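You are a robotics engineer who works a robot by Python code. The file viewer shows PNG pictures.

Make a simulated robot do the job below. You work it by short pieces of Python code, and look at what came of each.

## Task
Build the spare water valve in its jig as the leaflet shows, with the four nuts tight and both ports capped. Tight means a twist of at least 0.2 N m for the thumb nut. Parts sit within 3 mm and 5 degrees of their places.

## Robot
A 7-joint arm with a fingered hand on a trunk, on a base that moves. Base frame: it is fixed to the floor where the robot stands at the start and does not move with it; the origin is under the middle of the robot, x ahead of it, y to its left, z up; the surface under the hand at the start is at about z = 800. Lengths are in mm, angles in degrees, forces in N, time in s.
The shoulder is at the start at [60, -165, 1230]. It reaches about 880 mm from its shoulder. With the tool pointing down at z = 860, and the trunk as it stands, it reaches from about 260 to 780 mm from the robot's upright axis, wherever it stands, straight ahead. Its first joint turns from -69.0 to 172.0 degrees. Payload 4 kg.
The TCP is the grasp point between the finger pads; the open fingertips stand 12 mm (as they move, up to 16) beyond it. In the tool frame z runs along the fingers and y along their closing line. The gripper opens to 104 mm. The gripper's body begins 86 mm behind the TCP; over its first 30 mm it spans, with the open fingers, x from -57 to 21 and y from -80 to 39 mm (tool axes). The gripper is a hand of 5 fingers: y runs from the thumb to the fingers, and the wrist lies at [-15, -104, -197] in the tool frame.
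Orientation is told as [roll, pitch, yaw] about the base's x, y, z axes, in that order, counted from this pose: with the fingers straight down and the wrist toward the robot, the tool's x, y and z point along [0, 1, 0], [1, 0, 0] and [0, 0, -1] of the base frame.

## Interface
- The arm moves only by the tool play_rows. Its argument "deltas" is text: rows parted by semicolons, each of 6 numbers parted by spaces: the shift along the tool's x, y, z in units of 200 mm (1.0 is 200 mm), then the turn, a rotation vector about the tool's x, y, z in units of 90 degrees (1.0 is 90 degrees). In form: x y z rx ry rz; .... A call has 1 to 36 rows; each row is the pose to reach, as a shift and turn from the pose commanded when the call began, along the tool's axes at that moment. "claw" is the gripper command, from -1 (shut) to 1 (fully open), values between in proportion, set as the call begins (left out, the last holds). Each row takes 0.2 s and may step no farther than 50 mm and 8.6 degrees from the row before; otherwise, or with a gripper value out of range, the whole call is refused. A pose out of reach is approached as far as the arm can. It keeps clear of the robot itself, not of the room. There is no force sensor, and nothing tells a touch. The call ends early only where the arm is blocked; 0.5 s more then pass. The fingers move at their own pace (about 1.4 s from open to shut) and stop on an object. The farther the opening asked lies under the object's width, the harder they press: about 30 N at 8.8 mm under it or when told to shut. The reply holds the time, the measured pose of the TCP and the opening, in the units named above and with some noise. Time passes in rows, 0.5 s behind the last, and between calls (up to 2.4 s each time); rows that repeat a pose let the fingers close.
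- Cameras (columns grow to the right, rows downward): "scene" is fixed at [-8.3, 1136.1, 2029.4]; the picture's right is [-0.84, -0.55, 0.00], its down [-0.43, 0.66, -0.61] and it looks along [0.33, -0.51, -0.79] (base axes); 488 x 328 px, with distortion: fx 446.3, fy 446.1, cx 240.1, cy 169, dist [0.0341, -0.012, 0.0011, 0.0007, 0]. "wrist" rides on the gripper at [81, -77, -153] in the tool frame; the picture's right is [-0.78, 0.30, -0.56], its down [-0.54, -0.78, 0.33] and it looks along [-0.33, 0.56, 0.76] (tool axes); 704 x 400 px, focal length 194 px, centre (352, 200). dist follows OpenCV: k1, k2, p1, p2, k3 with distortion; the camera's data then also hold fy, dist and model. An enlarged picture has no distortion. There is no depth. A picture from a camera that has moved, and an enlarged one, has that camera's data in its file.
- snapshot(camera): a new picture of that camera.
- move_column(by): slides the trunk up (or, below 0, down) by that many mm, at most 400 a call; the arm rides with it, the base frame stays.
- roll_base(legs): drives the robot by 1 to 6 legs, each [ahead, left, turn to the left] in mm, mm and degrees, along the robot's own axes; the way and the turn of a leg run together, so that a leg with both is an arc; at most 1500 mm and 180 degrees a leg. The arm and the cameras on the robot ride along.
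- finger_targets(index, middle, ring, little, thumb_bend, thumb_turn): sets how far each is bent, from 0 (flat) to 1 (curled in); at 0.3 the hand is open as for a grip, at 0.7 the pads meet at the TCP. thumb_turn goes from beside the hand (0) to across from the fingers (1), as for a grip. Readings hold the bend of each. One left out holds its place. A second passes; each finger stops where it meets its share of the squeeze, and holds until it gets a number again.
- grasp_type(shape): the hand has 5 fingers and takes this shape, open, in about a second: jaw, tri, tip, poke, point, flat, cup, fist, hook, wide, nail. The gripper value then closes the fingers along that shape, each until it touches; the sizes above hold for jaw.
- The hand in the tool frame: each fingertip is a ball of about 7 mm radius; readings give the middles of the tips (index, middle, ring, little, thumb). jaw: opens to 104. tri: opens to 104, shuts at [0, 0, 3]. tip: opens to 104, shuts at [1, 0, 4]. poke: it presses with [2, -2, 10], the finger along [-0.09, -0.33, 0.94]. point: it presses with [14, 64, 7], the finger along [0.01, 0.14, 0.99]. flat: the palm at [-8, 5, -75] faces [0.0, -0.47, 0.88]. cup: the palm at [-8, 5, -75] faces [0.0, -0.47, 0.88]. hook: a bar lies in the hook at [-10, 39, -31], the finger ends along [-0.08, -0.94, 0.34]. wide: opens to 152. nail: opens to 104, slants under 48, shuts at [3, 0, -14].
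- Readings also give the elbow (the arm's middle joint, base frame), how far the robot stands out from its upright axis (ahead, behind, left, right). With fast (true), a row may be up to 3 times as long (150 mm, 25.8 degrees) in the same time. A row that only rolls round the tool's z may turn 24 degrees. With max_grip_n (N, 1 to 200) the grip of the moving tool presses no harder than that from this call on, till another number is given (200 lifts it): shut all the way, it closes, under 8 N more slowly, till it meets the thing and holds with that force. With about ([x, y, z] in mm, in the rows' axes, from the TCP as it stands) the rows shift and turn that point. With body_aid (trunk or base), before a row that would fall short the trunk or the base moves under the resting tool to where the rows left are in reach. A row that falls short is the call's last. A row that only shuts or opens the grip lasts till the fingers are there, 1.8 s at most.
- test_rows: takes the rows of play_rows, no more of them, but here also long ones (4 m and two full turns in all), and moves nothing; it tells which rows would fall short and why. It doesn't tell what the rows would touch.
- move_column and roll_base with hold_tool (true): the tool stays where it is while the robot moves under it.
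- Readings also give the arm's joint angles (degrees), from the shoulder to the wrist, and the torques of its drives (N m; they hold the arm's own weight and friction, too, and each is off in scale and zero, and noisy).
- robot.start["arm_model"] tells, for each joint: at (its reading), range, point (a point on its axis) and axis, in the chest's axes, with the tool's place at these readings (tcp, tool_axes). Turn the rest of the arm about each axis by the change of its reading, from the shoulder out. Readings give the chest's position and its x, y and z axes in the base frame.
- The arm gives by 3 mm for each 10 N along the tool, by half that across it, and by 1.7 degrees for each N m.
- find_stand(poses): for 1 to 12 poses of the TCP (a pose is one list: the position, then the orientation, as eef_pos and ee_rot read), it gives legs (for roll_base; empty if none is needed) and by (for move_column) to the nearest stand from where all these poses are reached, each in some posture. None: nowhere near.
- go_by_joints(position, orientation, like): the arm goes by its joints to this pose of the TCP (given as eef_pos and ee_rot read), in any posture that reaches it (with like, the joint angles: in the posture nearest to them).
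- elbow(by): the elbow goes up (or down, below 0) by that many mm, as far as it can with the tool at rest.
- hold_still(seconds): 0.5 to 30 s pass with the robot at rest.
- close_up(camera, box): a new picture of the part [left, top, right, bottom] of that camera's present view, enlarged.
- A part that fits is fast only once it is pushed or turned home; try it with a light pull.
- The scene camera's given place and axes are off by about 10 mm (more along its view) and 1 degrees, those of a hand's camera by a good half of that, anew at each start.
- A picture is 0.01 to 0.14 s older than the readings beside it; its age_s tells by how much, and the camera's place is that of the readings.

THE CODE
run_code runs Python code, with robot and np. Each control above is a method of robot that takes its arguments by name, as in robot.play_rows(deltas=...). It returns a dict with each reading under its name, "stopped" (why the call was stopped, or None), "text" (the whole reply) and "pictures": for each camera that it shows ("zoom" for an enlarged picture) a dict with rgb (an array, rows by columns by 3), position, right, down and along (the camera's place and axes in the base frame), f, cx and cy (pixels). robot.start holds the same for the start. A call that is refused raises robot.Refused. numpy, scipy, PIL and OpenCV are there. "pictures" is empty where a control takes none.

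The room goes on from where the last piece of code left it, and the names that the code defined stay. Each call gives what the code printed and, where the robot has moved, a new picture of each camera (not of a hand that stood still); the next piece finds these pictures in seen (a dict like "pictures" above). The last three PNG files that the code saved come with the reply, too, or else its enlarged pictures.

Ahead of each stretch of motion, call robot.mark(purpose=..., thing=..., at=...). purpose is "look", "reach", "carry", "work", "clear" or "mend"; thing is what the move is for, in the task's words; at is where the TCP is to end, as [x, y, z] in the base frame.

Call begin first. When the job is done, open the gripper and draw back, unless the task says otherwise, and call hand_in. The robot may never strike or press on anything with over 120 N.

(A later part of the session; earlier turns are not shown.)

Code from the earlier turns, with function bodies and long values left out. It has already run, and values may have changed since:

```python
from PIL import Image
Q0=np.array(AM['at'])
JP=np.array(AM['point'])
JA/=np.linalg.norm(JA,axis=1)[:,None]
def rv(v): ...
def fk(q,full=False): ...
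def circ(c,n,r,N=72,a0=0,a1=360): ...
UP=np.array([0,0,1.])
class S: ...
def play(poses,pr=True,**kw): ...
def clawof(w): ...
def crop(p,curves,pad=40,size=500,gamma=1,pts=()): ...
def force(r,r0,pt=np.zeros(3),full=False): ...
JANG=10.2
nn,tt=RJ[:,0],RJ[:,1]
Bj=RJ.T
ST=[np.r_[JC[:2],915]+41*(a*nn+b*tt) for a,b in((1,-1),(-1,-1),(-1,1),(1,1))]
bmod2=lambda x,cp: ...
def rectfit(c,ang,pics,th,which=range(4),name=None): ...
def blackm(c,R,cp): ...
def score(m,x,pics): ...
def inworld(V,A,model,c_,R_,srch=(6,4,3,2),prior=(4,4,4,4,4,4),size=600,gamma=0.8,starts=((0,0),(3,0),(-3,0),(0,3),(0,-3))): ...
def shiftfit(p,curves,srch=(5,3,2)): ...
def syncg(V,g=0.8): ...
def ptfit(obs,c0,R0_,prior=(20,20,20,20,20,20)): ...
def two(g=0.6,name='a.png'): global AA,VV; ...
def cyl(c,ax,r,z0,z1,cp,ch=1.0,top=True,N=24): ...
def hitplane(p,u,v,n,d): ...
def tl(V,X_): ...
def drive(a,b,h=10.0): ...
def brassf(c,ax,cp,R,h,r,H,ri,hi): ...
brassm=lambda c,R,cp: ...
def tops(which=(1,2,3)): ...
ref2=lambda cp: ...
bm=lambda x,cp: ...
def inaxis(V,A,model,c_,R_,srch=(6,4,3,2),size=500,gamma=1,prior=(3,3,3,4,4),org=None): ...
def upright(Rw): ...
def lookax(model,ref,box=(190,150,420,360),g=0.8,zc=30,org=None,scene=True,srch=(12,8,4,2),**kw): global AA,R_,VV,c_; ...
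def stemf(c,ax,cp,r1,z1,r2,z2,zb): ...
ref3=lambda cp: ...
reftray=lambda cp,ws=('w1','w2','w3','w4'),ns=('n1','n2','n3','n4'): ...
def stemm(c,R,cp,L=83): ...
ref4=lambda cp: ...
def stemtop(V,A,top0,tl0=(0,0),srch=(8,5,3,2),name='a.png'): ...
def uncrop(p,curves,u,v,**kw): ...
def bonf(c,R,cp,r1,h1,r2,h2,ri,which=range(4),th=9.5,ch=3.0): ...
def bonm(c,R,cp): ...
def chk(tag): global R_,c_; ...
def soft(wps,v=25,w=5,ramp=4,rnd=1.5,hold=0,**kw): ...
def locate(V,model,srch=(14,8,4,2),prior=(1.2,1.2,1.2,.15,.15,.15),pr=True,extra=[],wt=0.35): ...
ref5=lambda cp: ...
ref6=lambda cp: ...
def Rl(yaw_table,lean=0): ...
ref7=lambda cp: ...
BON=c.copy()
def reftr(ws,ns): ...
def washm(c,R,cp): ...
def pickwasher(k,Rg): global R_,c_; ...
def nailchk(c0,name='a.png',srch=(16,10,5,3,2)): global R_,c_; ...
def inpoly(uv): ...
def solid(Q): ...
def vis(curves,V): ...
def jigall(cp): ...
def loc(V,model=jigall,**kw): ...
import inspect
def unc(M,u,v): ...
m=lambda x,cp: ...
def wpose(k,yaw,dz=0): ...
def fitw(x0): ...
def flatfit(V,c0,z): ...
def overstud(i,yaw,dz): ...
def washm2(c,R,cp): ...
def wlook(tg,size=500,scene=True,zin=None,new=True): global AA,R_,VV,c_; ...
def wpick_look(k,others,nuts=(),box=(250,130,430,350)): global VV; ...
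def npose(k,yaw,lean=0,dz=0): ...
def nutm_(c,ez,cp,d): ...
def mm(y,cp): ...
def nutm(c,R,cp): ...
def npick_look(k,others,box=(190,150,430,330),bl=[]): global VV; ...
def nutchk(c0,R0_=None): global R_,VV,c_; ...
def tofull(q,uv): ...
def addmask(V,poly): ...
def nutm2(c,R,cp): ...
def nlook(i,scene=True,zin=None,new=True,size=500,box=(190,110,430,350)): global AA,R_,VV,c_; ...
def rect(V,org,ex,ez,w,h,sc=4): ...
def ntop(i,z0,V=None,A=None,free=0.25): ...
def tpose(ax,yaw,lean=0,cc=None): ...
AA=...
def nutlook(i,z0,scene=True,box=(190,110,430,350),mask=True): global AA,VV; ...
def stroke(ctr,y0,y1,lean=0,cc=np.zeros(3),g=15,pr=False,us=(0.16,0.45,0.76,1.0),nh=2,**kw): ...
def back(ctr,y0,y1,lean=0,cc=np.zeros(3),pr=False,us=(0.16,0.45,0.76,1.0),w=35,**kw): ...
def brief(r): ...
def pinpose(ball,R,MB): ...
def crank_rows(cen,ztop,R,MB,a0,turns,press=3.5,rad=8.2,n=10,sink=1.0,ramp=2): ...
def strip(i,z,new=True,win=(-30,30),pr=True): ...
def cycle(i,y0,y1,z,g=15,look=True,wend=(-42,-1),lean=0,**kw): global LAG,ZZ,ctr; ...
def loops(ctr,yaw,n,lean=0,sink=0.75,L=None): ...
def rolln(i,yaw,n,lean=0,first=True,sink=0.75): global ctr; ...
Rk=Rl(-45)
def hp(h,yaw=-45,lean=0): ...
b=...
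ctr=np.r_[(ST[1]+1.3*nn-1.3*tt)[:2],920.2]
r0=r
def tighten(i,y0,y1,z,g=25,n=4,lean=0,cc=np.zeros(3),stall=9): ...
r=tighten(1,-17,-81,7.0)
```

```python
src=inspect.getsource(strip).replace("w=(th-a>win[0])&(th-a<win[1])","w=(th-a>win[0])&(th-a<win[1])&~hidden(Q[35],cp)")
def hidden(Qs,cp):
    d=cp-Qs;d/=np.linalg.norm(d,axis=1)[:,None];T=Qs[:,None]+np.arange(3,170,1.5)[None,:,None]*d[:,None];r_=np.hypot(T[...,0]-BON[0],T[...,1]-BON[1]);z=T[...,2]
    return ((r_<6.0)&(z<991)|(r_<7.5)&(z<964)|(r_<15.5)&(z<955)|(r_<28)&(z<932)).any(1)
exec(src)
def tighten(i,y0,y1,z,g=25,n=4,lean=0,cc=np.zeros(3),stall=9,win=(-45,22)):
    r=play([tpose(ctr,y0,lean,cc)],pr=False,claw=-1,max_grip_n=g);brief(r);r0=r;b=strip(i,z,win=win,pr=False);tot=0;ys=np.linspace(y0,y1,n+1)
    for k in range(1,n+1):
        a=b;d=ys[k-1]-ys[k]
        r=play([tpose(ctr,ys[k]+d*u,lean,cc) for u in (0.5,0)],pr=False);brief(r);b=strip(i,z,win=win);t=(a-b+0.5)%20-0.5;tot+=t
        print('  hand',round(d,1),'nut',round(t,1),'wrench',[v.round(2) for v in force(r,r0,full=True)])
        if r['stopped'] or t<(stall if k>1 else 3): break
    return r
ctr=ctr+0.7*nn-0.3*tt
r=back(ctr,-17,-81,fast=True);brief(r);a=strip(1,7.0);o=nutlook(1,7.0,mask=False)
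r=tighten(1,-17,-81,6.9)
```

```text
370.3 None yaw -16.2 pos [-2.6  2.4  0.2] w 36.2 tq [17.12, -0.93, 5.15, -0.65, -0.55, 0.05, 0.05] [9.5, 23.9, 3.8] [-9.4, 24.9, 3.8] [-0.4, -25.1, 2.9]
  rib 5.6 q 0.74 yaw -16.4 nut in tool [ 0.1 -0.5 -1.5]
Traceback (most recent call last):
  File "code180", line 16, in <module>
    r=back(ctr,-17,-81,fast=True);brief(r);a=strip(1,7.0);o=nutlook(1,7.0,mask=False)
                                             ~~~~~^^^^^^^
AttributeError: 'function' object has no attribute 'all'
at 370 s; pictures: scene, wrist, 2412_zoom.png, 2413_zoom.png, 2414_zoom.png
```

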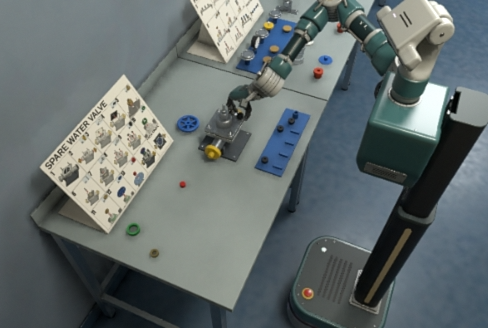

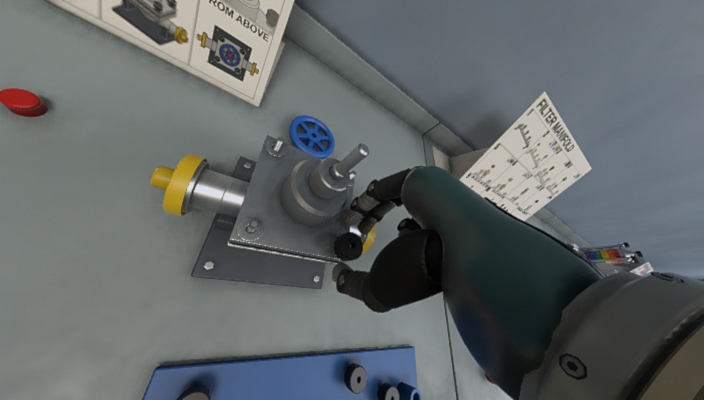

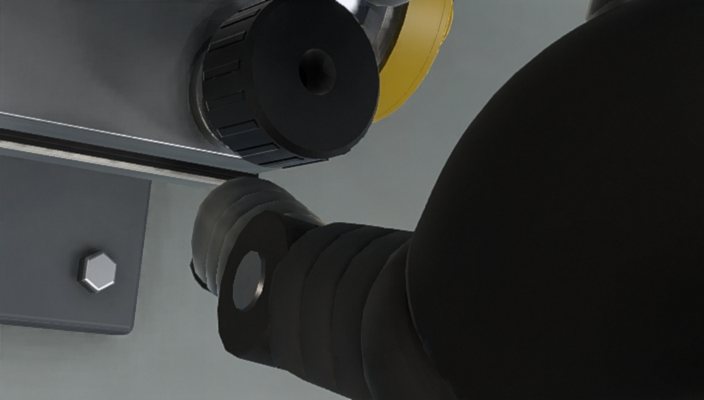

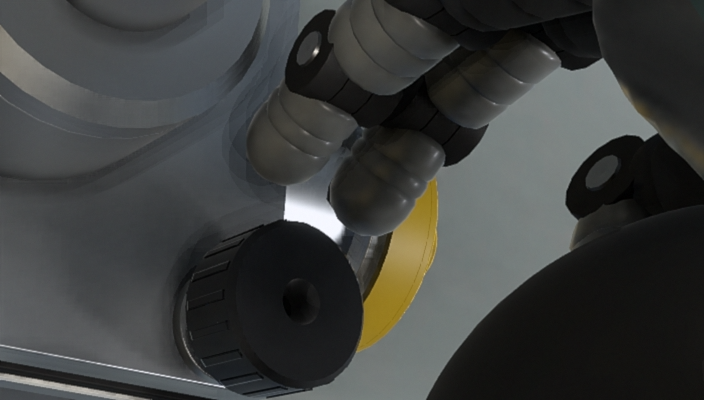

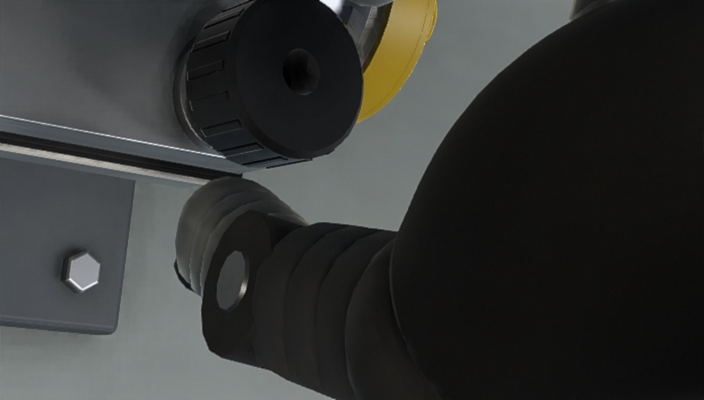

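```python
strip.all=[]
o=nutlook(1,7.0,mask=False)
ctr=ctr-UP*0.8
r=tighten(1,-17,-81,6.9)
```

```text
nut top [('wrist', np.float64(6.84), np.float64(0.38), 63), ('scene', np.float64(6.98), np.float64(0.31), 64)]
arm err [-1.59  1.11 -0.07] nut in tool [ 0.35 -0.52 -1.72]
371.6 None yaw -16.6 pos [-1.1  0.1  0.2] w 18.5 tq [16.99, -1.31, 4.78, -0.3, -0.44, -0.1, 0.05] [9.1, 13.7, 4.2] [-8.9, 13.7, 4.3] [0.0, -20.3, 2.7]
372.4 None yaw -32.7 pos [-1.6  0.6 -0.5] w 16.7 tq [18.1, -1.14, 5.38, -0.89, -0.42, -0.21, 0.07] [9.2, 13.5, 2.9] [-8.9, 13.7, 4.3] [-1.0, -18.0, 3.1]
  rib 17.3 q 0.73 yaw -32.9 nut in tool [-0.2 -0.7 -3.3]
  hand 16.0 nut 8.4 wrench [array([1.66, 0.39, 2.16]), array([-0.1 ,  0.54, -0.17])]
373.3 None yaw -48.7 pos [-2.4  2.  -1.3] w 17.1 tq [18.59, -0.44, 4.9, -1.14, -0.7, 0.15, 0.13] [9.2, 13.5, 2.9] [-8.4, 12.8, 3.6] [-1.4, -18.3, 2.3]
  rib 0.2 q 0.76 yaw -48.8 nut in tool [-0.9 -0.3 -2.9]
  hand 16.0 nut 17.1 wrench [array([ 2.43, -2.42,  1.11]), array([0.76, 0.33, 0.24])]
374.2 None yaw -64.7 pos [-2.6  1.8 -1.4] w 16.0 tq [20.15, -0.87, 5.24, -1.95, -0.64, -0.23, 0.08] [9.9, 13.2, 3.0] [-8.4, 12.8, 3.6] [-1.2, -17.3, 2.1]
  rib 5.3 q 0.75 yaw -64.9 nut in tool [-0.2 -0.7 -3.9]
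  hand 16.0 nut 14.9 wrench [array([4.93, 0.18, 2.93]), array([ 0.02,  0.97, -0.37])]
375.1 None yaw -80.5 pos [-2.7  1.9 -1.5] w 15.1 tq [19.31, -1.61, 5.11, -1.55, -0.44, 0.31, 0.05] [9.9, 13.2, 3.0] [-8.4, 12.8, 3.6] [-1.2, -17.3, 2.1]
  rib 11.6 q 0.81 yaw -80.7 nut in tool [-0.5 -0.2 -3.5]
  hand 16.0 nut 13.7 wrench [array([4.69, 1.81, 0.7 ]), array([ 0.06,  0.91, -0.4 ])]
at 375 s; pictures: scene, wrist, b.png, a.png, c.png
```

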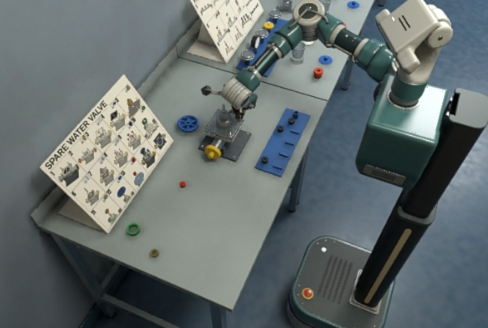

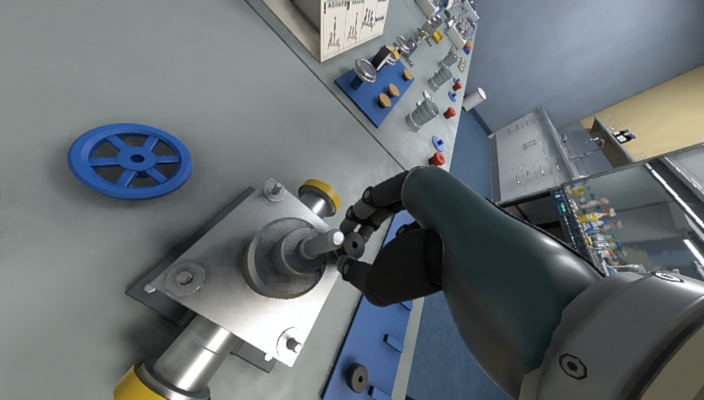

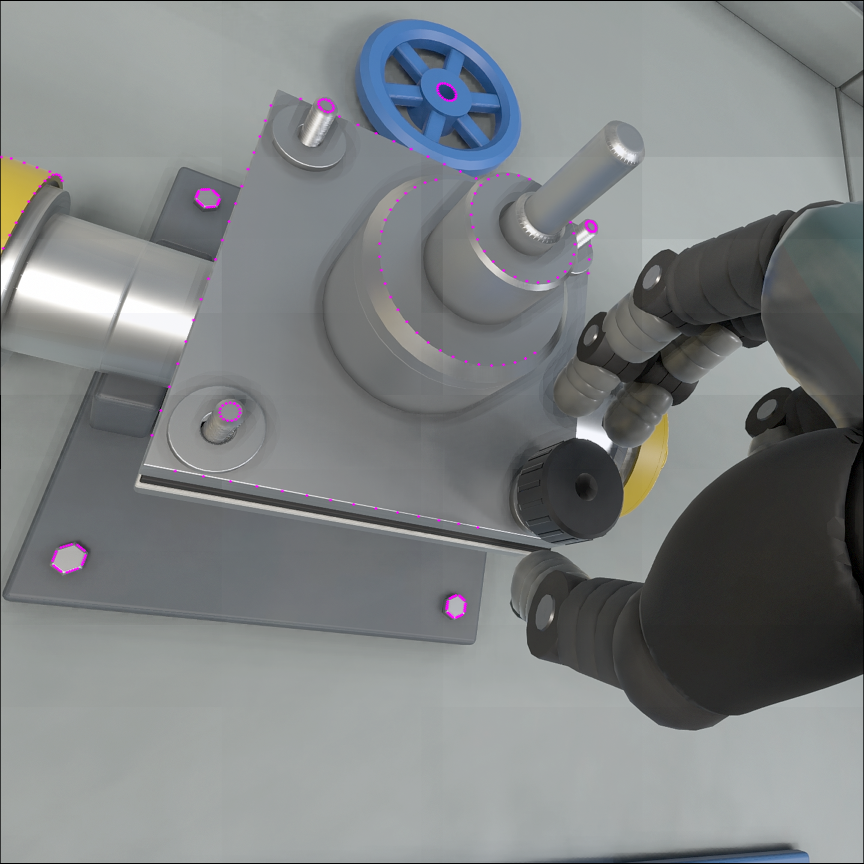

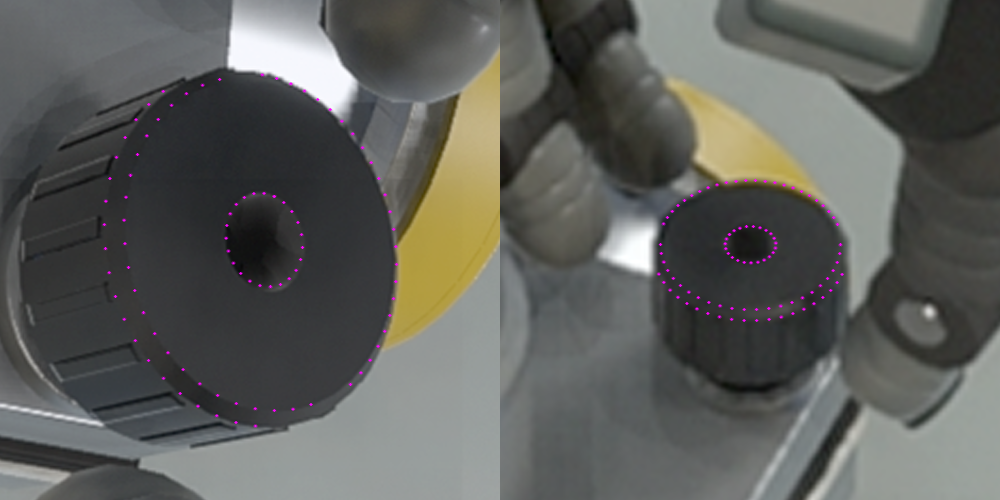

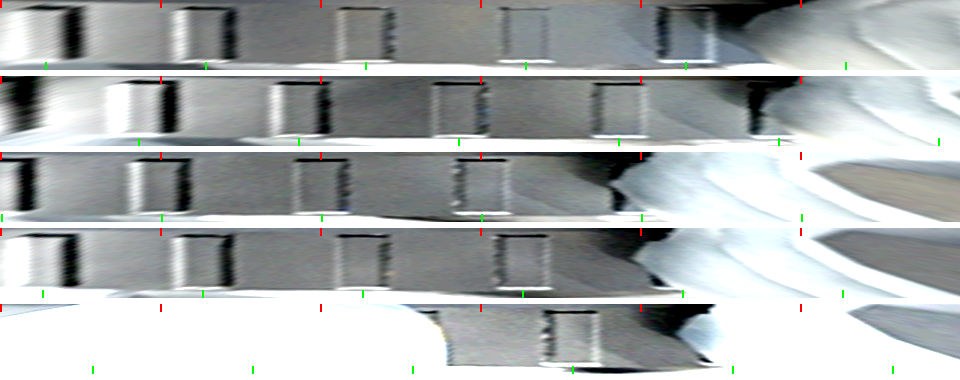

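```python
r=back(ctr,-17,-81);brief(r);a=strip(1,6.8);o=nutlook(1,6.8,mask=False)
r=tighten(1,-17,-81,6.8)
```

```text
377.4 None yaw -16.6 pos [-3.2  1.5 -1.7] w 34.5 tq [17.23, -1.62, 5.19, -1.19, -0.55, 0.03, 0.06] [7.9, 24.1, 3.5] [-9.2, 25.3, 4.3] [0.0, -25.4, 2.5]
  rib 8.6 q 0.75 yaw -16.7 nut in tool [ 0.6  0.5 -4.5]
nut top [('wrist', np.float64(6.6), np.float64(0.52), 63), ('scene', np.float64(6.78), np.float64(0.29), 67)]
arm err [-2.87  1.39 -1.64] nut in tool [ 0.44  0.79 -3.83]
378.9 None yaw -16.5 pos [-3.9  2.7 -0.9] w 16.4 tq [18.55, -0.19, 5.14, -2.37, -0.74, -0.33, -0.01] [8.0, 14.6, 3.8] [-10.2, 15.0, 2.9] [-0.6, -16.5, 3.1]
379.8 None yaw -32.3 pos [-3.8  2.6 -1.8] w 15.8 tq [18.71, 0.08, 4.4, -1.84, -0.56, -0.99, 0.02] [8.3, 15.2, 3.0] [-10.2, 15.0, 2.9] [-1.2, -16.1, 2.7]
  rib 17.2 q 0.67 yaw -32.5 nut in tool [-1.2  0.8 -4.4]
  hand 16.0 nut 12.4 wrench [array([-3.17, -1.75,  0.73]), array([-0.18, -0.52, -0.16])]
380.6 None yaw -48.6 pos [-3.3  2.7 -1.7] w 15.8 tq [18.97, 0.16, 4.41, -1.74, -0.56, -0.92, 0.03] [8.3, 15.2, 3.0] [-10.2, 15.0, 2.9] [-1.2, -16.1, 2.7]
  rib 1.9 q 0.66 yaw -48.7 nut in tool [-1.2  1.  -4.2]
  hand 16.0 nut 15.3 wrench [array([-3.39, -2.52,  1.09]), array([ 0.06, -0.51,  0.04])]
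381.4 None yaw -64.6 pos [-3.6  3.1 -0.8] w 15.8 tq [19.55, 0.13, 4.63, -1.69, -0.35, -0.92, 0.05] [8.3, 15.2, 3.0] [-10.2, 15.0, 2.9] [-1.2, -16.1, 2.7]
  rib 6.3 q 0.67 yaw -64.7 nut in tool [-1.5  1.2 -3.7]
  hand 16.0 nut 15.6 wrench [array([-3.72, -2.68,  2.25]), array([ 0.21, -0.29,  0.03])]
382.1 None yaw -80.7 pos [-2.   2.9 -1.6] w 15.8 tq [20.05, 1.16, 4.37, -1.87, -0.36, -1.3, 0.07] [7.1, 13.9, 3.5] [-10.2, 15.0, 2.9] [-1.2, -16.1, 2.7]
  rib 16.7 q 0.66 yaw -80.9 nut in tool [-1.5  1.  -3.8]
  hand 16.0 nut 9.6 wrench [array([-4.38, -5.35,  3.55]), array([ 0.54, -0.35,  0.12])]
at 382 s; pictures: scene, wrist, b.png, a.png, c.png
```

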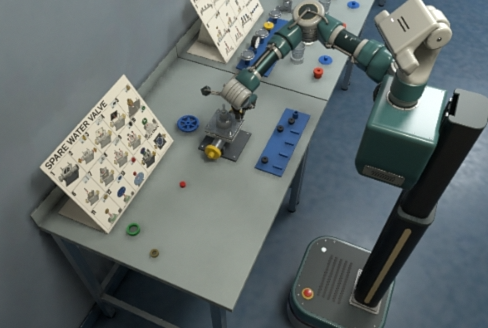

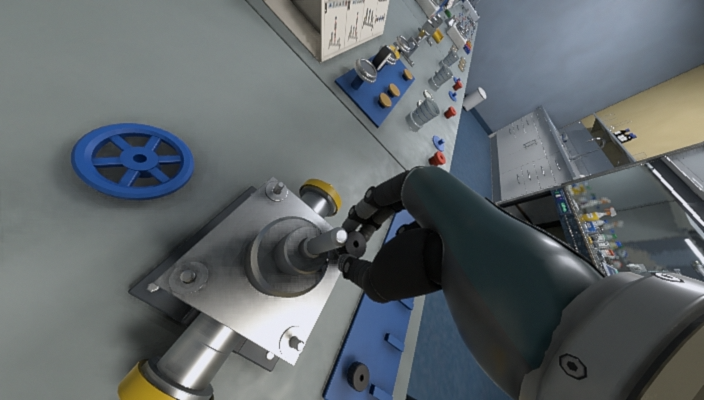

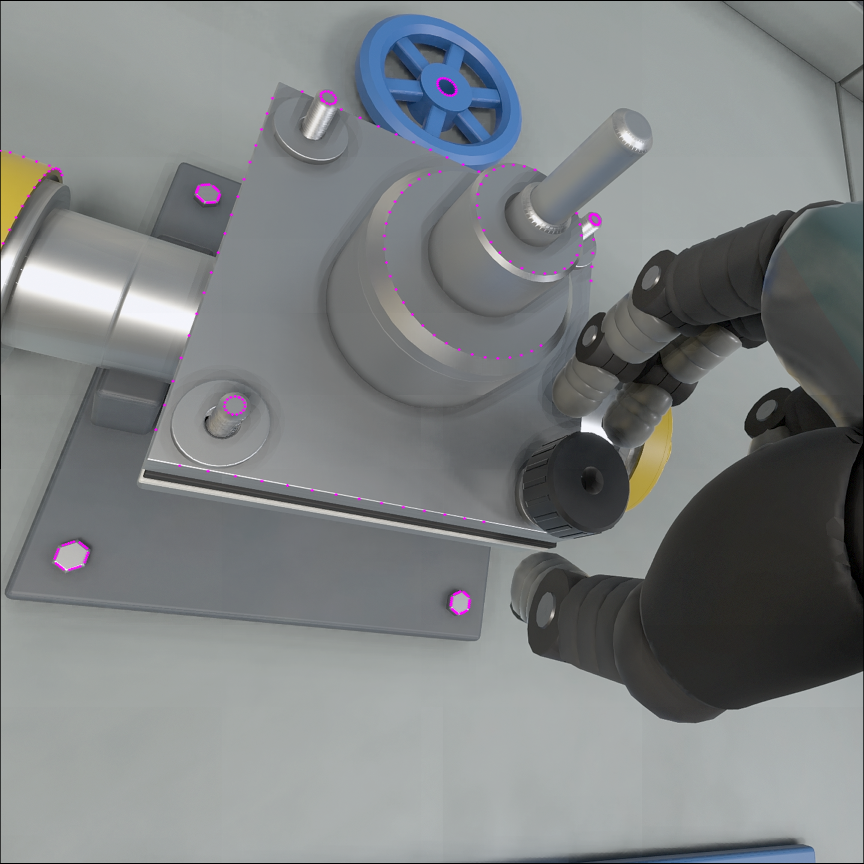

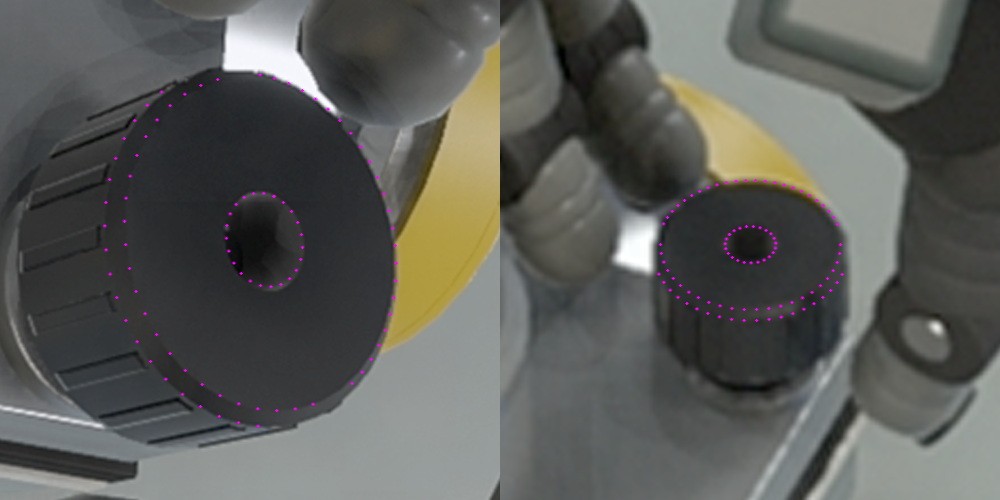

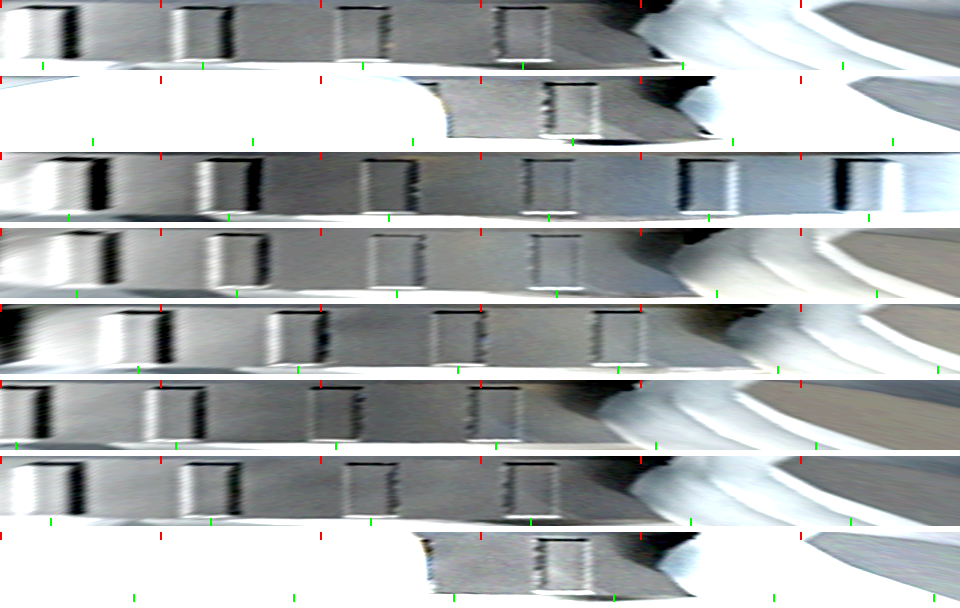

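```python
LOOP=np.array([(11.5,-9),(10,-14.3),(3,-14.7),(-4,-14.7),(-10.5,-14.7),(-15.5,-16.6),(-19,-20),(-24,-10),(-19,8),(-9.5,18.7),(-4,15.5),(1.5,15),(6.5,17.4),(10,20.5),(15.5,9)],float)
ctr=np.r_[(ST[1]+1.8*nn-1.4*tt)[:2],919.6]
r=play([(ctr,Rl(-81))],claw=clawof(35),pr=False)
ps=[(ctr,Rl(-73)),(ctr,Rl(-65)),(ctr,Rl(-57)),hp((3,0),-50),hp((9,-2))]+[hp(h) for h in LOOP]+[hp((7,1),-41),(ctr,Rl(-33)),(ctr,Rl(-25)),(ctr,Rl(-17))]
r=play(ps,pr=False);brief(r)
a=strip(1,6.4);o=nutlook(1,6.4,mask=False)
Image.fromarray(crop(AA,[circ(ST[1]-UP*5,UP,14,8)],size=800,pad=20)).save('b.png')
```

```text
388.8 None yaw -16.4 pos [-2.9  1.4 -1.7] w 36.4 tq [17.58, -1.67, 5.31, -1.24, -0.49, 0.08, 0.06] [9.7, 25.1, 3.5] [-7.8, 24.1, 3.9] [0.3, -25.9, 3.3]
  rib 4.2 q 0.76 yaw -16.7 nut in tool [ 0.3  0.4 -3. ]
nut top [('wrist', np.float64(6.49), np.float64(0.29), 65), ('scene', np.float64(6.54), np.float64(0.38), 65)]
arm err [-2.26  0.95 -1.47] nut in tool [ 0.56  0.33 -3.36]
at 389 s; pictures: scene, wrist, c.png, a.png, b.png
```

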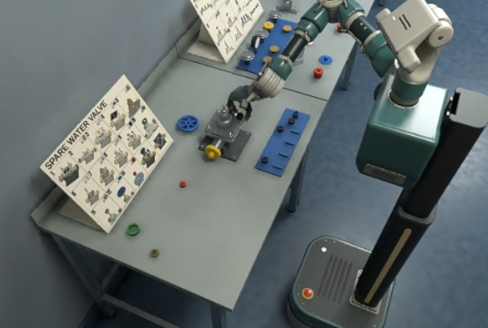

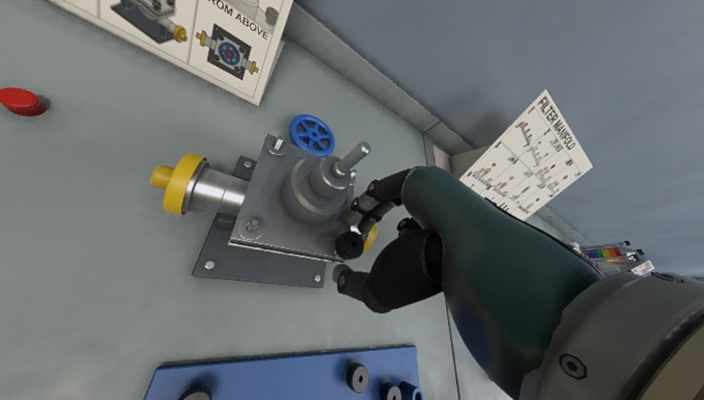

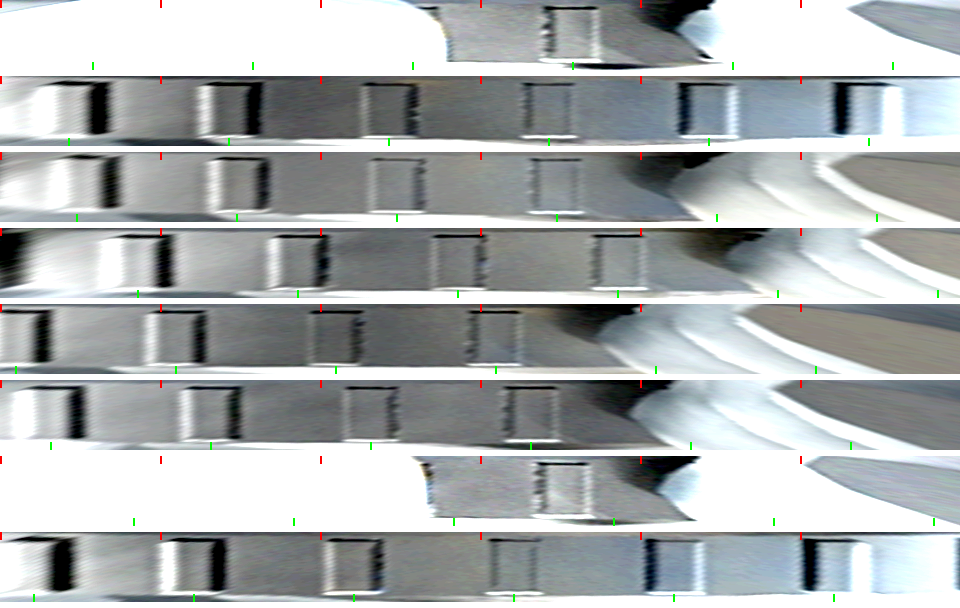

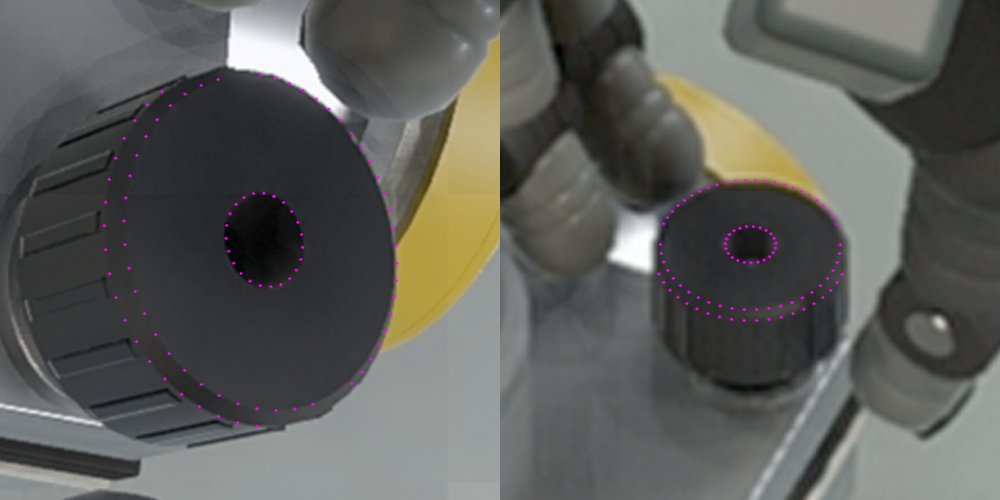

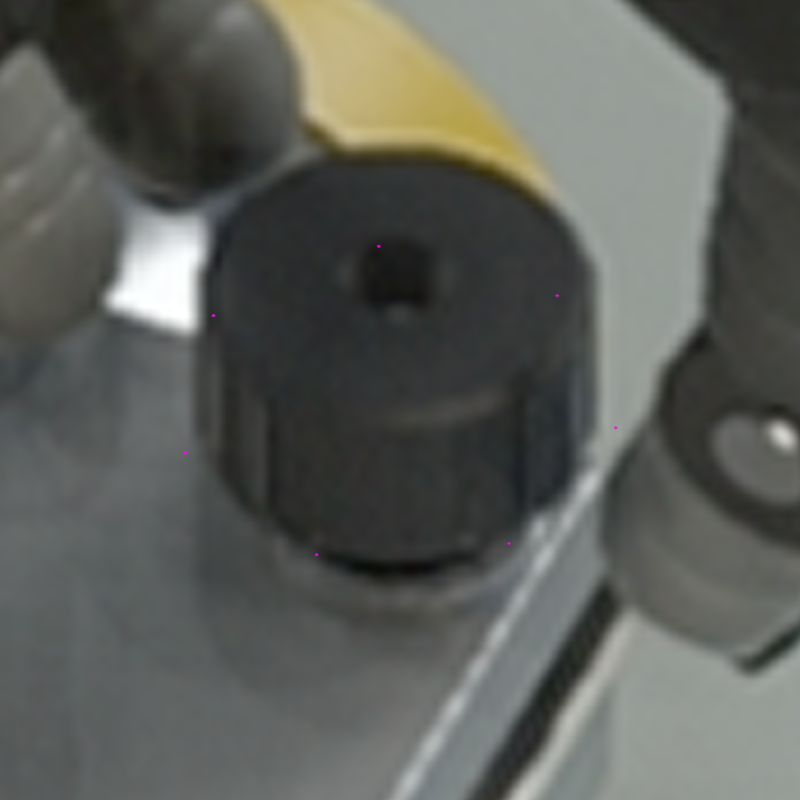

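```python
ctr=ctr+0.4*nn
r=tighten(1,-17,-65,6.5,n=4,stall=4)
```

```text
390.1 None yaw -16.6 pos [-2.2  1.1 -1.6] w 20.8 tq [16.9, -1.5, 4.72, 0.03, -0.29, 0.02, 0.01] [8.8, 12.9, 3.7] [-8.7, 15.1, 2.7] [0.0, -19.7, 2.0]
391.0 None yaw -28.3 pos [-2.3  1.6 -1.7] w 17.3 tq [18.6, -0.11, 4.69, -0.79, -0.34, -0.56, -0.02] [8.6, 12.8, 2.6] [-9.2, 13.4, 3.9] [-1.8, -17.4, 2.2]
  rib 3.4 q 0.73 yaw -28.6 nut in tool [-1.9 -0.5 -3. ]
  hand 12.0 nut 0.9 wrench [array([ 0.96, -3.59,  3.35]), array([0.27, 0.38, 0.08])]
at 391 s; pictures: scene, wrist, c.png
```

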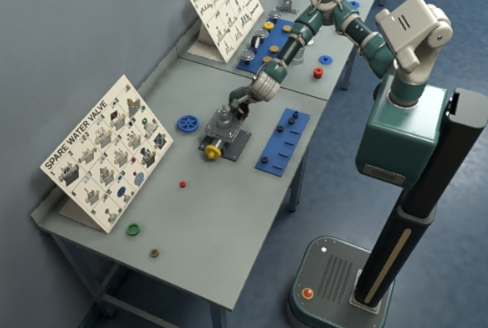

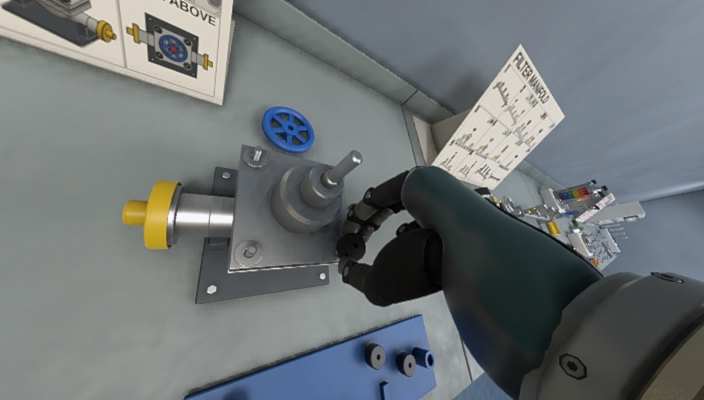

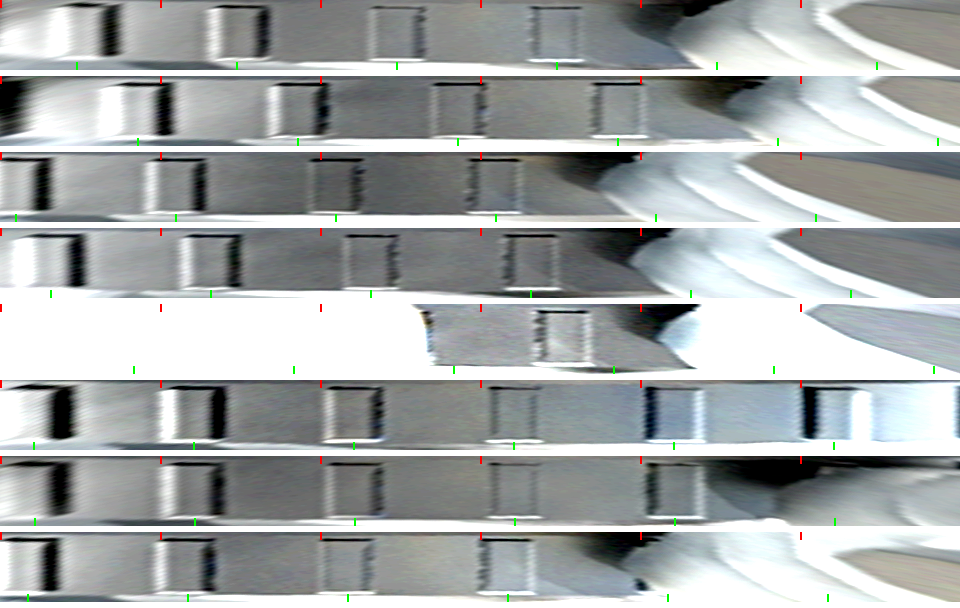

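```python
b=3.4;yy=-29
for k in range(3):
    a=b;r=play([(ctr,Rl(yy-5)),(ctr,Rl(yy-12))],pr=False);yy-=12;brief(r);b=strip(1,6.5,win=(-45,22));print('  nut',round((a-b+1)%20-1,1),[v.round(2) for v in force(r,r0,full=True)])
```

```text
391.8 None yaw -40.4 pos [-3.3  2.  -1.4] w 15.4 tq [18.53, -0.11, 4.79, -1.63, -0.35, -0.92, 0.07] [10.1, 12.7, 2.7] [-11.3, 13.4, 3.1] [-1.5, -16.2, 1.9]
  rib 15.6 q 0.68 yaw -40.7 nut in tool [-0.2 -0.7 -5.2]
  nut 7.8 [array([ 1.55, -0.84,  2.71]), array([-0.54,  0.58, -0.51])]
392.7 None yaw -52.4 pos [-3.2  1.9 -1.1] w 15.1 tq [20.06, 0.56, 5.35, -1.81, -0.37, -0.96, 0.11] [10.1, 12.7, 2.7] [-10.9, 13.1, 3.8] [-1.5, -16.2, 1.9]
  rib 4.4 q 0.69 yaw -52.6 nut in tool [-1.  -0.1 -3.6]
  nut 11.2 [array([ 1.73, -2.69,  5.83]), array([ 0.01,  0.86, -0.39])]
393.5 None yaw -64.8 pos [-2.6  1.3 -2.1] w 14.9 tq [20.04, -1.61, 5.92, -1.11, -0.33, -0.15, 0.18] [8.3, 12.9, 2.8] [-8.2, 14.0, 4.1] [-1.5, -16.2, 1.9]
  rib 16.6 q 0.67 yaw -64.9 nut in tool [-0.8 -0.2 -2.7]
  nut 7.8 [array([1.19, 1.92, 3.97]), array([-0.2 ,  0.63, -0.48])]
at 393 s; pictures: scene, wrist, c.png
```

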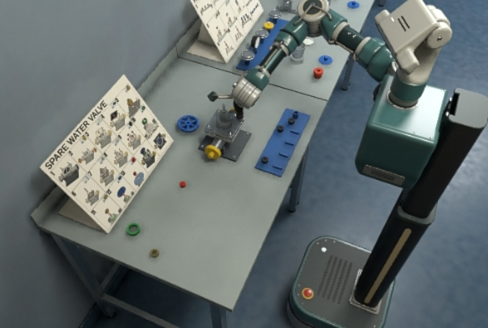

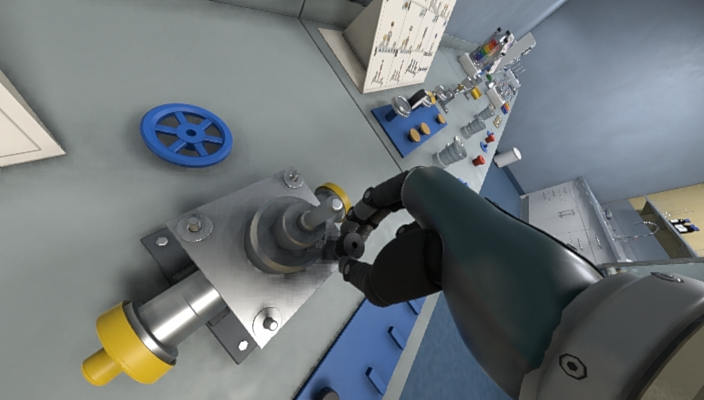

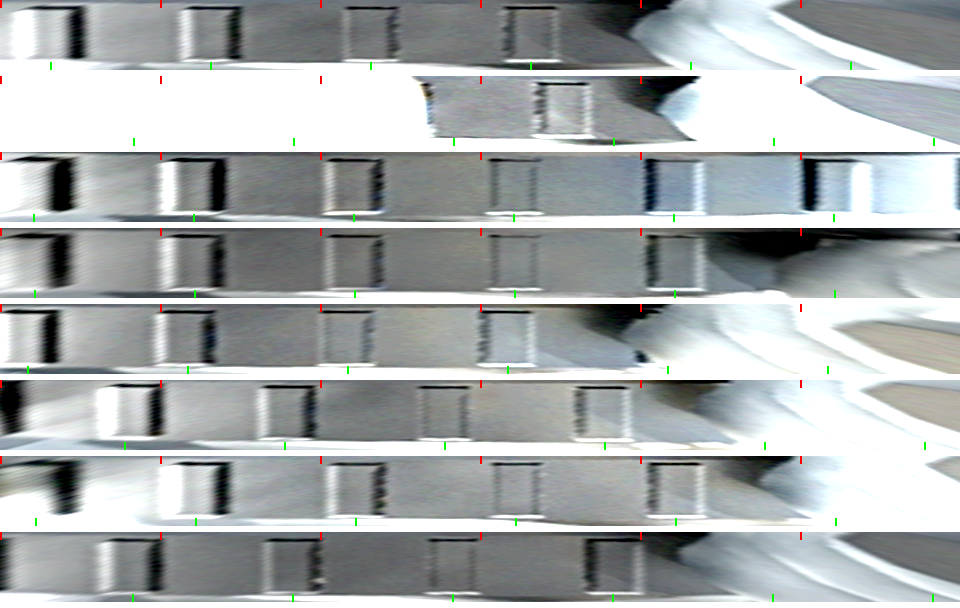

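```python
q=np.array(S.r['joint angles']);pp,RR,pts,axs=fk(q,True)
np.set_printoptions(precision=3,suppress=True)
for j in range(7): print(j+1,'axis tool',RR.T@axs[j],'lever(F->tq)',RR.T@np.cross(axs[j],pp+RR[:,2]*3.4-pts[j])/1000)
r=robot.snapshot(camera='wrist');print(r.keys())
L=[l for l in S.log if 'joint torques' in l[0] and l[0]['time_s']>280]
for l in L:
    d=l[0];print(d['time_s'],round(d['ee_rot'][2]-JANG),d['gripper_width'],d['joint torques'][4:],d['joint angles'][4:])
np.set_printoptions(precision=2,suppress=True)
Image.fromarray(S.w['rgb'][:50,:50]).save('a.png')
```

```text
1 axis tool [-0.434  0.901  0.008] lever(F->tq) [ 0.262  0.131 -0.472]
2 axis tool [0.105 0.042 0.994] lever(F->tq) [-0.141  0.417 -0.003]
3 axis tool [ 0.607  0.789 -0.098] lever(F->tq) [ 0.246 -0.222 -0.262]
4 axis tool [ 0.229 -0.292 -0.929] lever(F->tq) [-0.189 -0.285  0.043]
5 axis tool [ 0.621 -0.691  0.37 ] lever(F->tq) [-0.177 -0.119  0.075]
6 axis tool [ 0.78   0.499 -0.376] lever(F->tq) [ 0.139 -0.162  0.074]
7 axis tool [0.    0.602 0.799] lever(F->tq) [ 0.037  0.012 -0.009]
dict_keys(['stopped', 'text', 'taken', 'pictures'])
280.1 -14 14.8 [-0.49, 0.21, 0.03] [44.2, -70.2, 101.9]
282.3 -90 15.2 [-0.29, -0.24, 0.11] [74.3, -106.6, 156.1]
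284.8 -16 36.5 [-0.44, -0.03, 0.07] [45.9, -69.8, 105.3]
286.5 -90 16.2 [0.66, -0.87, -0.09] [76.4, -105.6, 157.5]
288.8 -15 35.6 [-0.5, 0.06, 0.07] [46.0, -70.1, 105.7]
291.5 -90 16.7 [0.18, -0.53, -0.06] [75.7, -105.9, 157.1]
293.8 -16 35.7 [-0.49, 0.1, 0.05] [45.2, -70.2, 105.8]
298.2 -18 38.1 [0.63, 1.6, 0.04] [36.1, -65.6, 117.6]
300.1 -16 36.1 [-0.45, 0.1, 0.01] [45.1, -70.1, 105.8]
301.0 -16 18.7 [-0.36, 0.04, -0.03] [45.2, -70.1, 105.7]
302.1 -46 15.7 [-0.17, -0.13, -0.03] [56.6, -88.4, 128.9]
303.1 -90 15.5 [0.01, -0.15, 0.05] [76.7, -106.2, 157.2]
305.5 -16 35.9 [-0.45, 0.1, 0.02] [46.7, -70.7, 105.2]
307.8 -90 17.4 [0.29, -0.46, -0.07] [75.9, -106.5, 157.2]
310.1 -15 35.3 [-0.56, 0.09, 0.07] [46.6, -70.4, 105.5]
312.7 -90 14.8 [0.79, -1.26, -0.14] [78.4, -105.7, 157.9]
315.2 -15 35.0 [-0.51, 0.07, 0.05] [47.7, -70.2, 105.3]
317.3 -90 15.1 [0.08, 0.02, -0.03] [79.6, -104.4, 157.6]
320.2 -16 35.2 [-0.52, 0.05, 0.07] [48.2, -69.2, 106.2]
322.8 -90 17.3 [0.36, -0.76, -0.03] [78.5, -105.2, 157.8]
325.2 -16 35.0 [-0.54, 0.05, 0.0] [47.9, -69.7, 106.1]
327.5 -90 15.9 [-0.19, -0.77, 0.07] [77.4, -105.5, 157.5]
330.1 -16 33.9 [-0.55, -0.01, 0.06] [47.3, -70.2, 106.0]
332.4 -90 15.1 [-0.1, -0.77, -0.02] [78.9, -104.8, 157.9]
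334.5 -45 36.0 [-0.42, -0.32, 0.06] [57.8, -87.2, 128.3]
337.7 -45 34.5 [-0.46, -0.25, 0.04] [58.7, -87.1, 128.3]
343.8 -45 33.5 [-0.37, -0.26, 0.0] [57.6, -87.3, 128.9]
344.5 -45 19.7 [-0.47, -0.31, 0.06] [57.7, -87.2, 128.6]
345.9 -45 17.2 [-0.81, -0.54, 0.07] [57.7, -87.2, 128.6]
346.8 -57 17.0 [-0.55, -1.02, -0.01] [63.3, -92.6, 136.8]
347.6 -73 15.8 [-0.18, -1.31, 0.02] [70.3, -99.5, 146.8]
348.3 -89 15.4 [-0.13, -1.17, 0.05] [77.7, -104.4, 157.1]
350.7 -15 34.7 [-0.42, 0.03, 0.03] [47.4, -69.5, 106.1]
352.0 -45 34.7 [-0.49, -0.13, 0.01] [58.6, -87.1, 128.5]
352.8 -45 35.5 [-0.03, 0.06, 0.01] [58.8, -88.4, 129.8]
353.7 -45 35.3 [0.24, 0.28, -0.01] [58.3, -88.7, 130.2]
354.6 -45 34.8 [0.23, 0.27, -0.09] [57.6, -89.2, 130.9]
355.5 -45 34.6 [-0.47, 1.42, 0.05] [57.5, -90.3, 132.2]
357.5 -45 34.4 [-0.5, -0.3, 0.08] [56.8, -86.5, 127.5]
358.1 -44 35.5 [-0.93, 0.06, 0.16] [57.1, -85.8, 126.0]
359.0 -44 35.8 [-1.21, -0.45, 0.19] [57.6, -86.0, 126.0]
360.2 -45 35.0 [-0.6, -1.94, -0.2] [58.3, -84.7, 125.2]
361.7 -45 35.0 [-0.37, -0.23, -0.01] [58.6, -86.9, 127.3]
363.1 -16 35.5 [-0.53, 0.03, 0.08] [47.0, -69.7, 107.4]
364.4 -17 18.1 [-0.56, 0.05, 0.06] [47.0, -69.8, 107.5]
365.3 -32 16.3 [-0.55, 0.22, 0.08] [52.6, -80.2, 120.2]
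366.2 -49 15.3 [-1.03, 0.09, 0.22] [59.6, -89.3, 130.7]
367.1 -64 15.2 [-1.05, 0.14, 0.19] [67.2, -96.3, 141.5]
368.0 -81 15.3 [-0.85, -0.07, 0.14] [74.5, -101.8, 151.8]
370.3 -16 36.2 [-0.55, 0.05, 0.05] [47.1, -69.9, 106.7]
371.6 -17 18.5 [-0.44, -0.1, 0.05] [46.9, -69.9, 107.0]
372.4 -33 16.7 [-0.42, -0.21, 0.07] [52.4, -80.8, 119.9]
373.3 -49 17.1 [-0.7, 0.15, 0.13] [60.2, -88.8, 130.9]
374.2 -65 16.0 [-0.64, -0.23, 0.08] [67.1, -96.6, 141.1]
375.1 -80 15.1 [-0.44, 0.31, 0.05] [75.1, -101.7, 151.6]
377.4 -17 34.5 [-0.55, 0.03, 0.06] [48.0, -70.5, 106.8]
378.9 -16 16.4 [-0.74, -0.33, -0.01] [48.1, -70.3, 106.7]
379.8 -32 15.8 [-0.56, -0.99, 0.02] [53.0, -80.5, 119.3]
380.6 -49 15.8 [-0.56, -0.92, 0.03] [59.7, -89.4, 131.1]
381.4 -65 15.8 [-0.35, -0.92, 0.05] [68.0, -96.1, 141.6]
382.1 -81 15.8 [-0.36, -1.3, 0.07] [74.7, -102.4, 151.6]
383.6 -81 37.6 [-0.26, -0.41, 0.03] [74.8, -102.5, 151.6]
388.8 -16 36.4 [-0.49, 0.08, 0.06] [47.7, -70.2, 106.7]
390.1 -17 20.8 [-0.29, 0.02, 0.01] [47.7, -70.2, 106.9]
391.0 -28 17.3 [-0.34, -0.56, -0.02] [51.7, -77.6, 116.5]
391.8 -40 15.4 [-0.35, -0.92, 0.07] [56.2, -85.2, 125.1]
392.7 -52 15.1 [-0.37, -0.96, 0.11] [62.1, -91.1, 133.7]
393.5 -65 14.9 [-0.33, -0.15, 0.18] [67.5, -96.9, 141.3]
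at 393 s; pictures: a.png
```

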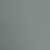

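```python
def gfeat(q):
    R=np.eye(3);t=np.zeros(3);pts=[];axs=[];Rs=[]
    for i in range(7):
        pts.append(R@JP[i]+t);axs.append(R@JA[i]);Ri=rv(JA[i]*(q[i]-Q0[i]));t=R@(JP[i]-Ri@JP[i])+t;R=R@Ri;Rs.append(R)
    F=[]
    for j in range(7):
        u=np.cross(UP,axs[j]);f=[1.0]
        for b in range(j,7): f+=list(u@Rs[b])
        F.append(np.array(f))
    return F
L=[l[0] for l in S.log if 'joint torques' in l[0]];print(len(L))
FE=[gfeat(d['joint angles']) for d in L];TQ=np.array([d['joint torques'] for d in L]);SG=np.array([.35,.4,.2,.25,.06,.06,.03]);W=np.ones(len(L));GC=[None]*7
for it in range(25):
    E=np.zeros_like(TQ)
    for j in range(7):
        A_=np.array([f[j] for f in FE]);GC[j]=np.linalg.solve(A_.T@(A_*W[:,None])+1e-4*np.eye(A_.shape[1]),A_.T@(W*TQ[:,j]));E[:,j]=TQ[:,j]-A_@GC[j]
    d2=((E/SG)**2).mean(1);W=1/(1+d2/1.5)**2
SG=1.48*np.median(np.abs(E[d2<2.5]),0);print('free',(d2<2.5).sum(),'sigma',SG)
def wrench(d,lean_axis=True,sm_=0.04):
    q=np.array(d['joint angles']);pp,RR,pts,axs=fk(q,True);F=gfeat(q);e=np.array(d['joint torques'])-np.array([F[j]@GC[j] for j in range(7)])
    J=np.c_[np.cross(axs,pp+RR[:,2]*3.4-pts)/1000,axs];A_=np.vstack([J/SG[:,None],np.c_[np.zeros((2,3)),np.eye(3)[:2]/sm_]]);y=np.r_[e/SG,0,0]
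    f=np.linalg.lstsq(A_,y,rcond=None)[0];wrench.sd=np.sqrt(np.diag(np.linalg.inv(A_.T@A_)));return f[:3].round(1),round(-f[5],3)
print([(d['time_s'],wrench(d)[1]) for d in L if d['time_s']>300 and d['gripper_width']<19]);print(wrench.sd)
print('open',np.round([wrench(d)[1] for d in L if d['time_s']>300 and d['gripper_width']>30],2))
def brief(r): print(r['time_s'],r['stopped'],'yaw',round(r['ee_rot'][2]-JANG,1),'pos',(Bj@(np.array(r['eef_pos'])-S.p)).round(1),'w',r['gripper_width'],'F,twist',*wrench(r),r['fingertips'][0],r['fingertips'][1],r['fingertips'][4])
b=16.6;yy=-65
for k in range(2):
    a=b;r=play([(ctr,Rl(yy-5)),(ctr,Rl(yy-12))],pr=False,max_grip_n=200);yy-=12;brief(r);b=strip(1,6.4,win=(-45,22));print('  nut',round((a-b+1)%20-1,1))
```

```text
228
free 154 sigma [0.28 0.46 0.14 0.22 0.06 0.07 0.03]
[(301.0, np.float64(-0.058)), (302.1, np.float64(-0.037)), (303.1, np.float64(0.071)), (307.8, np.float64(-0.012)), (312.7, np.float64(-0.0)), (317.3, np.float64(-0.009)), (322.8, np.float64(0.043)), (327.5, np.float64(0.063)), (332.4, np.float64(-0.032)), (345.9, np.float64(0.011)), (346.8, np.float64(-0.022)), (347.6, np.float64(0.055)), (348.3, np.float64(0.052)), (364.4, np.float64(-0.0)), (365.3, np.float64(0.005)), (366.2, np.float64(0.089)), (367.1, np.float64(0.015)), (368.0, np.float64(0.024)), (371.6, np.float64(0.028)), (372.4, np.float64(0.062)), (373.3, np.float64(0.004)), (374.2, np.float64(0.005)), (375.1, np.float64(-0.022)), (378.9, np.float64(-0.012)), (379.8, np.float64(0.081)), (380.6, np.float64(0.033)), (381.4, np.float64(0.061)), (382.1, np.float64(0.059)), (391.0, np.float64(0.02)), (391.8, np.float64(0.149)), (392.7, np.float64(0.167)), (393.5, np.float64(0.163))]
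[0.33 0.3  0.41 0.04 0.04 0.04]
open [-0.02 -0.02  0.02  0.01  0.02 -0.06  0.02  0.03 -0.01 -0.02  0.01 -0.05 -0.    0.   -0.08 -0.15  0.03  0.04  0.08 -0.08 -0.02  0.03 -0.    0.02 -0.    0.03]
394.3 None yaw -76.5 pos [-2.3  1.5 -2.3] w 14.9 F,twist [0.6 2.  2.6] 0.135 [8.8, 12.2, 2.8] [-10.5, 14.2, 2.7] [-3.1, -17.5, 1.5]
  rib 8.5 q 0.73 yaw -76.8 nut in tool [-1.3 -0.  -3. ]
  nut 8.1
395.1 None yaw -88.1 pos [-2.5  2.  -1.4] w 14.8 F,twist [2.6 1.4 1.7] 0.166 [9.3, 12.9, 2.6] [-9.5, 12.9, 2.9] [-3.1, -17.5, 1.5]
  rib 19.1 q 0.74 yaw -88.2 nut in tool [-0.8  0.8 -1.9]
  nut 9.4
at 395 s; pictures: scene, wrist, c.png
```

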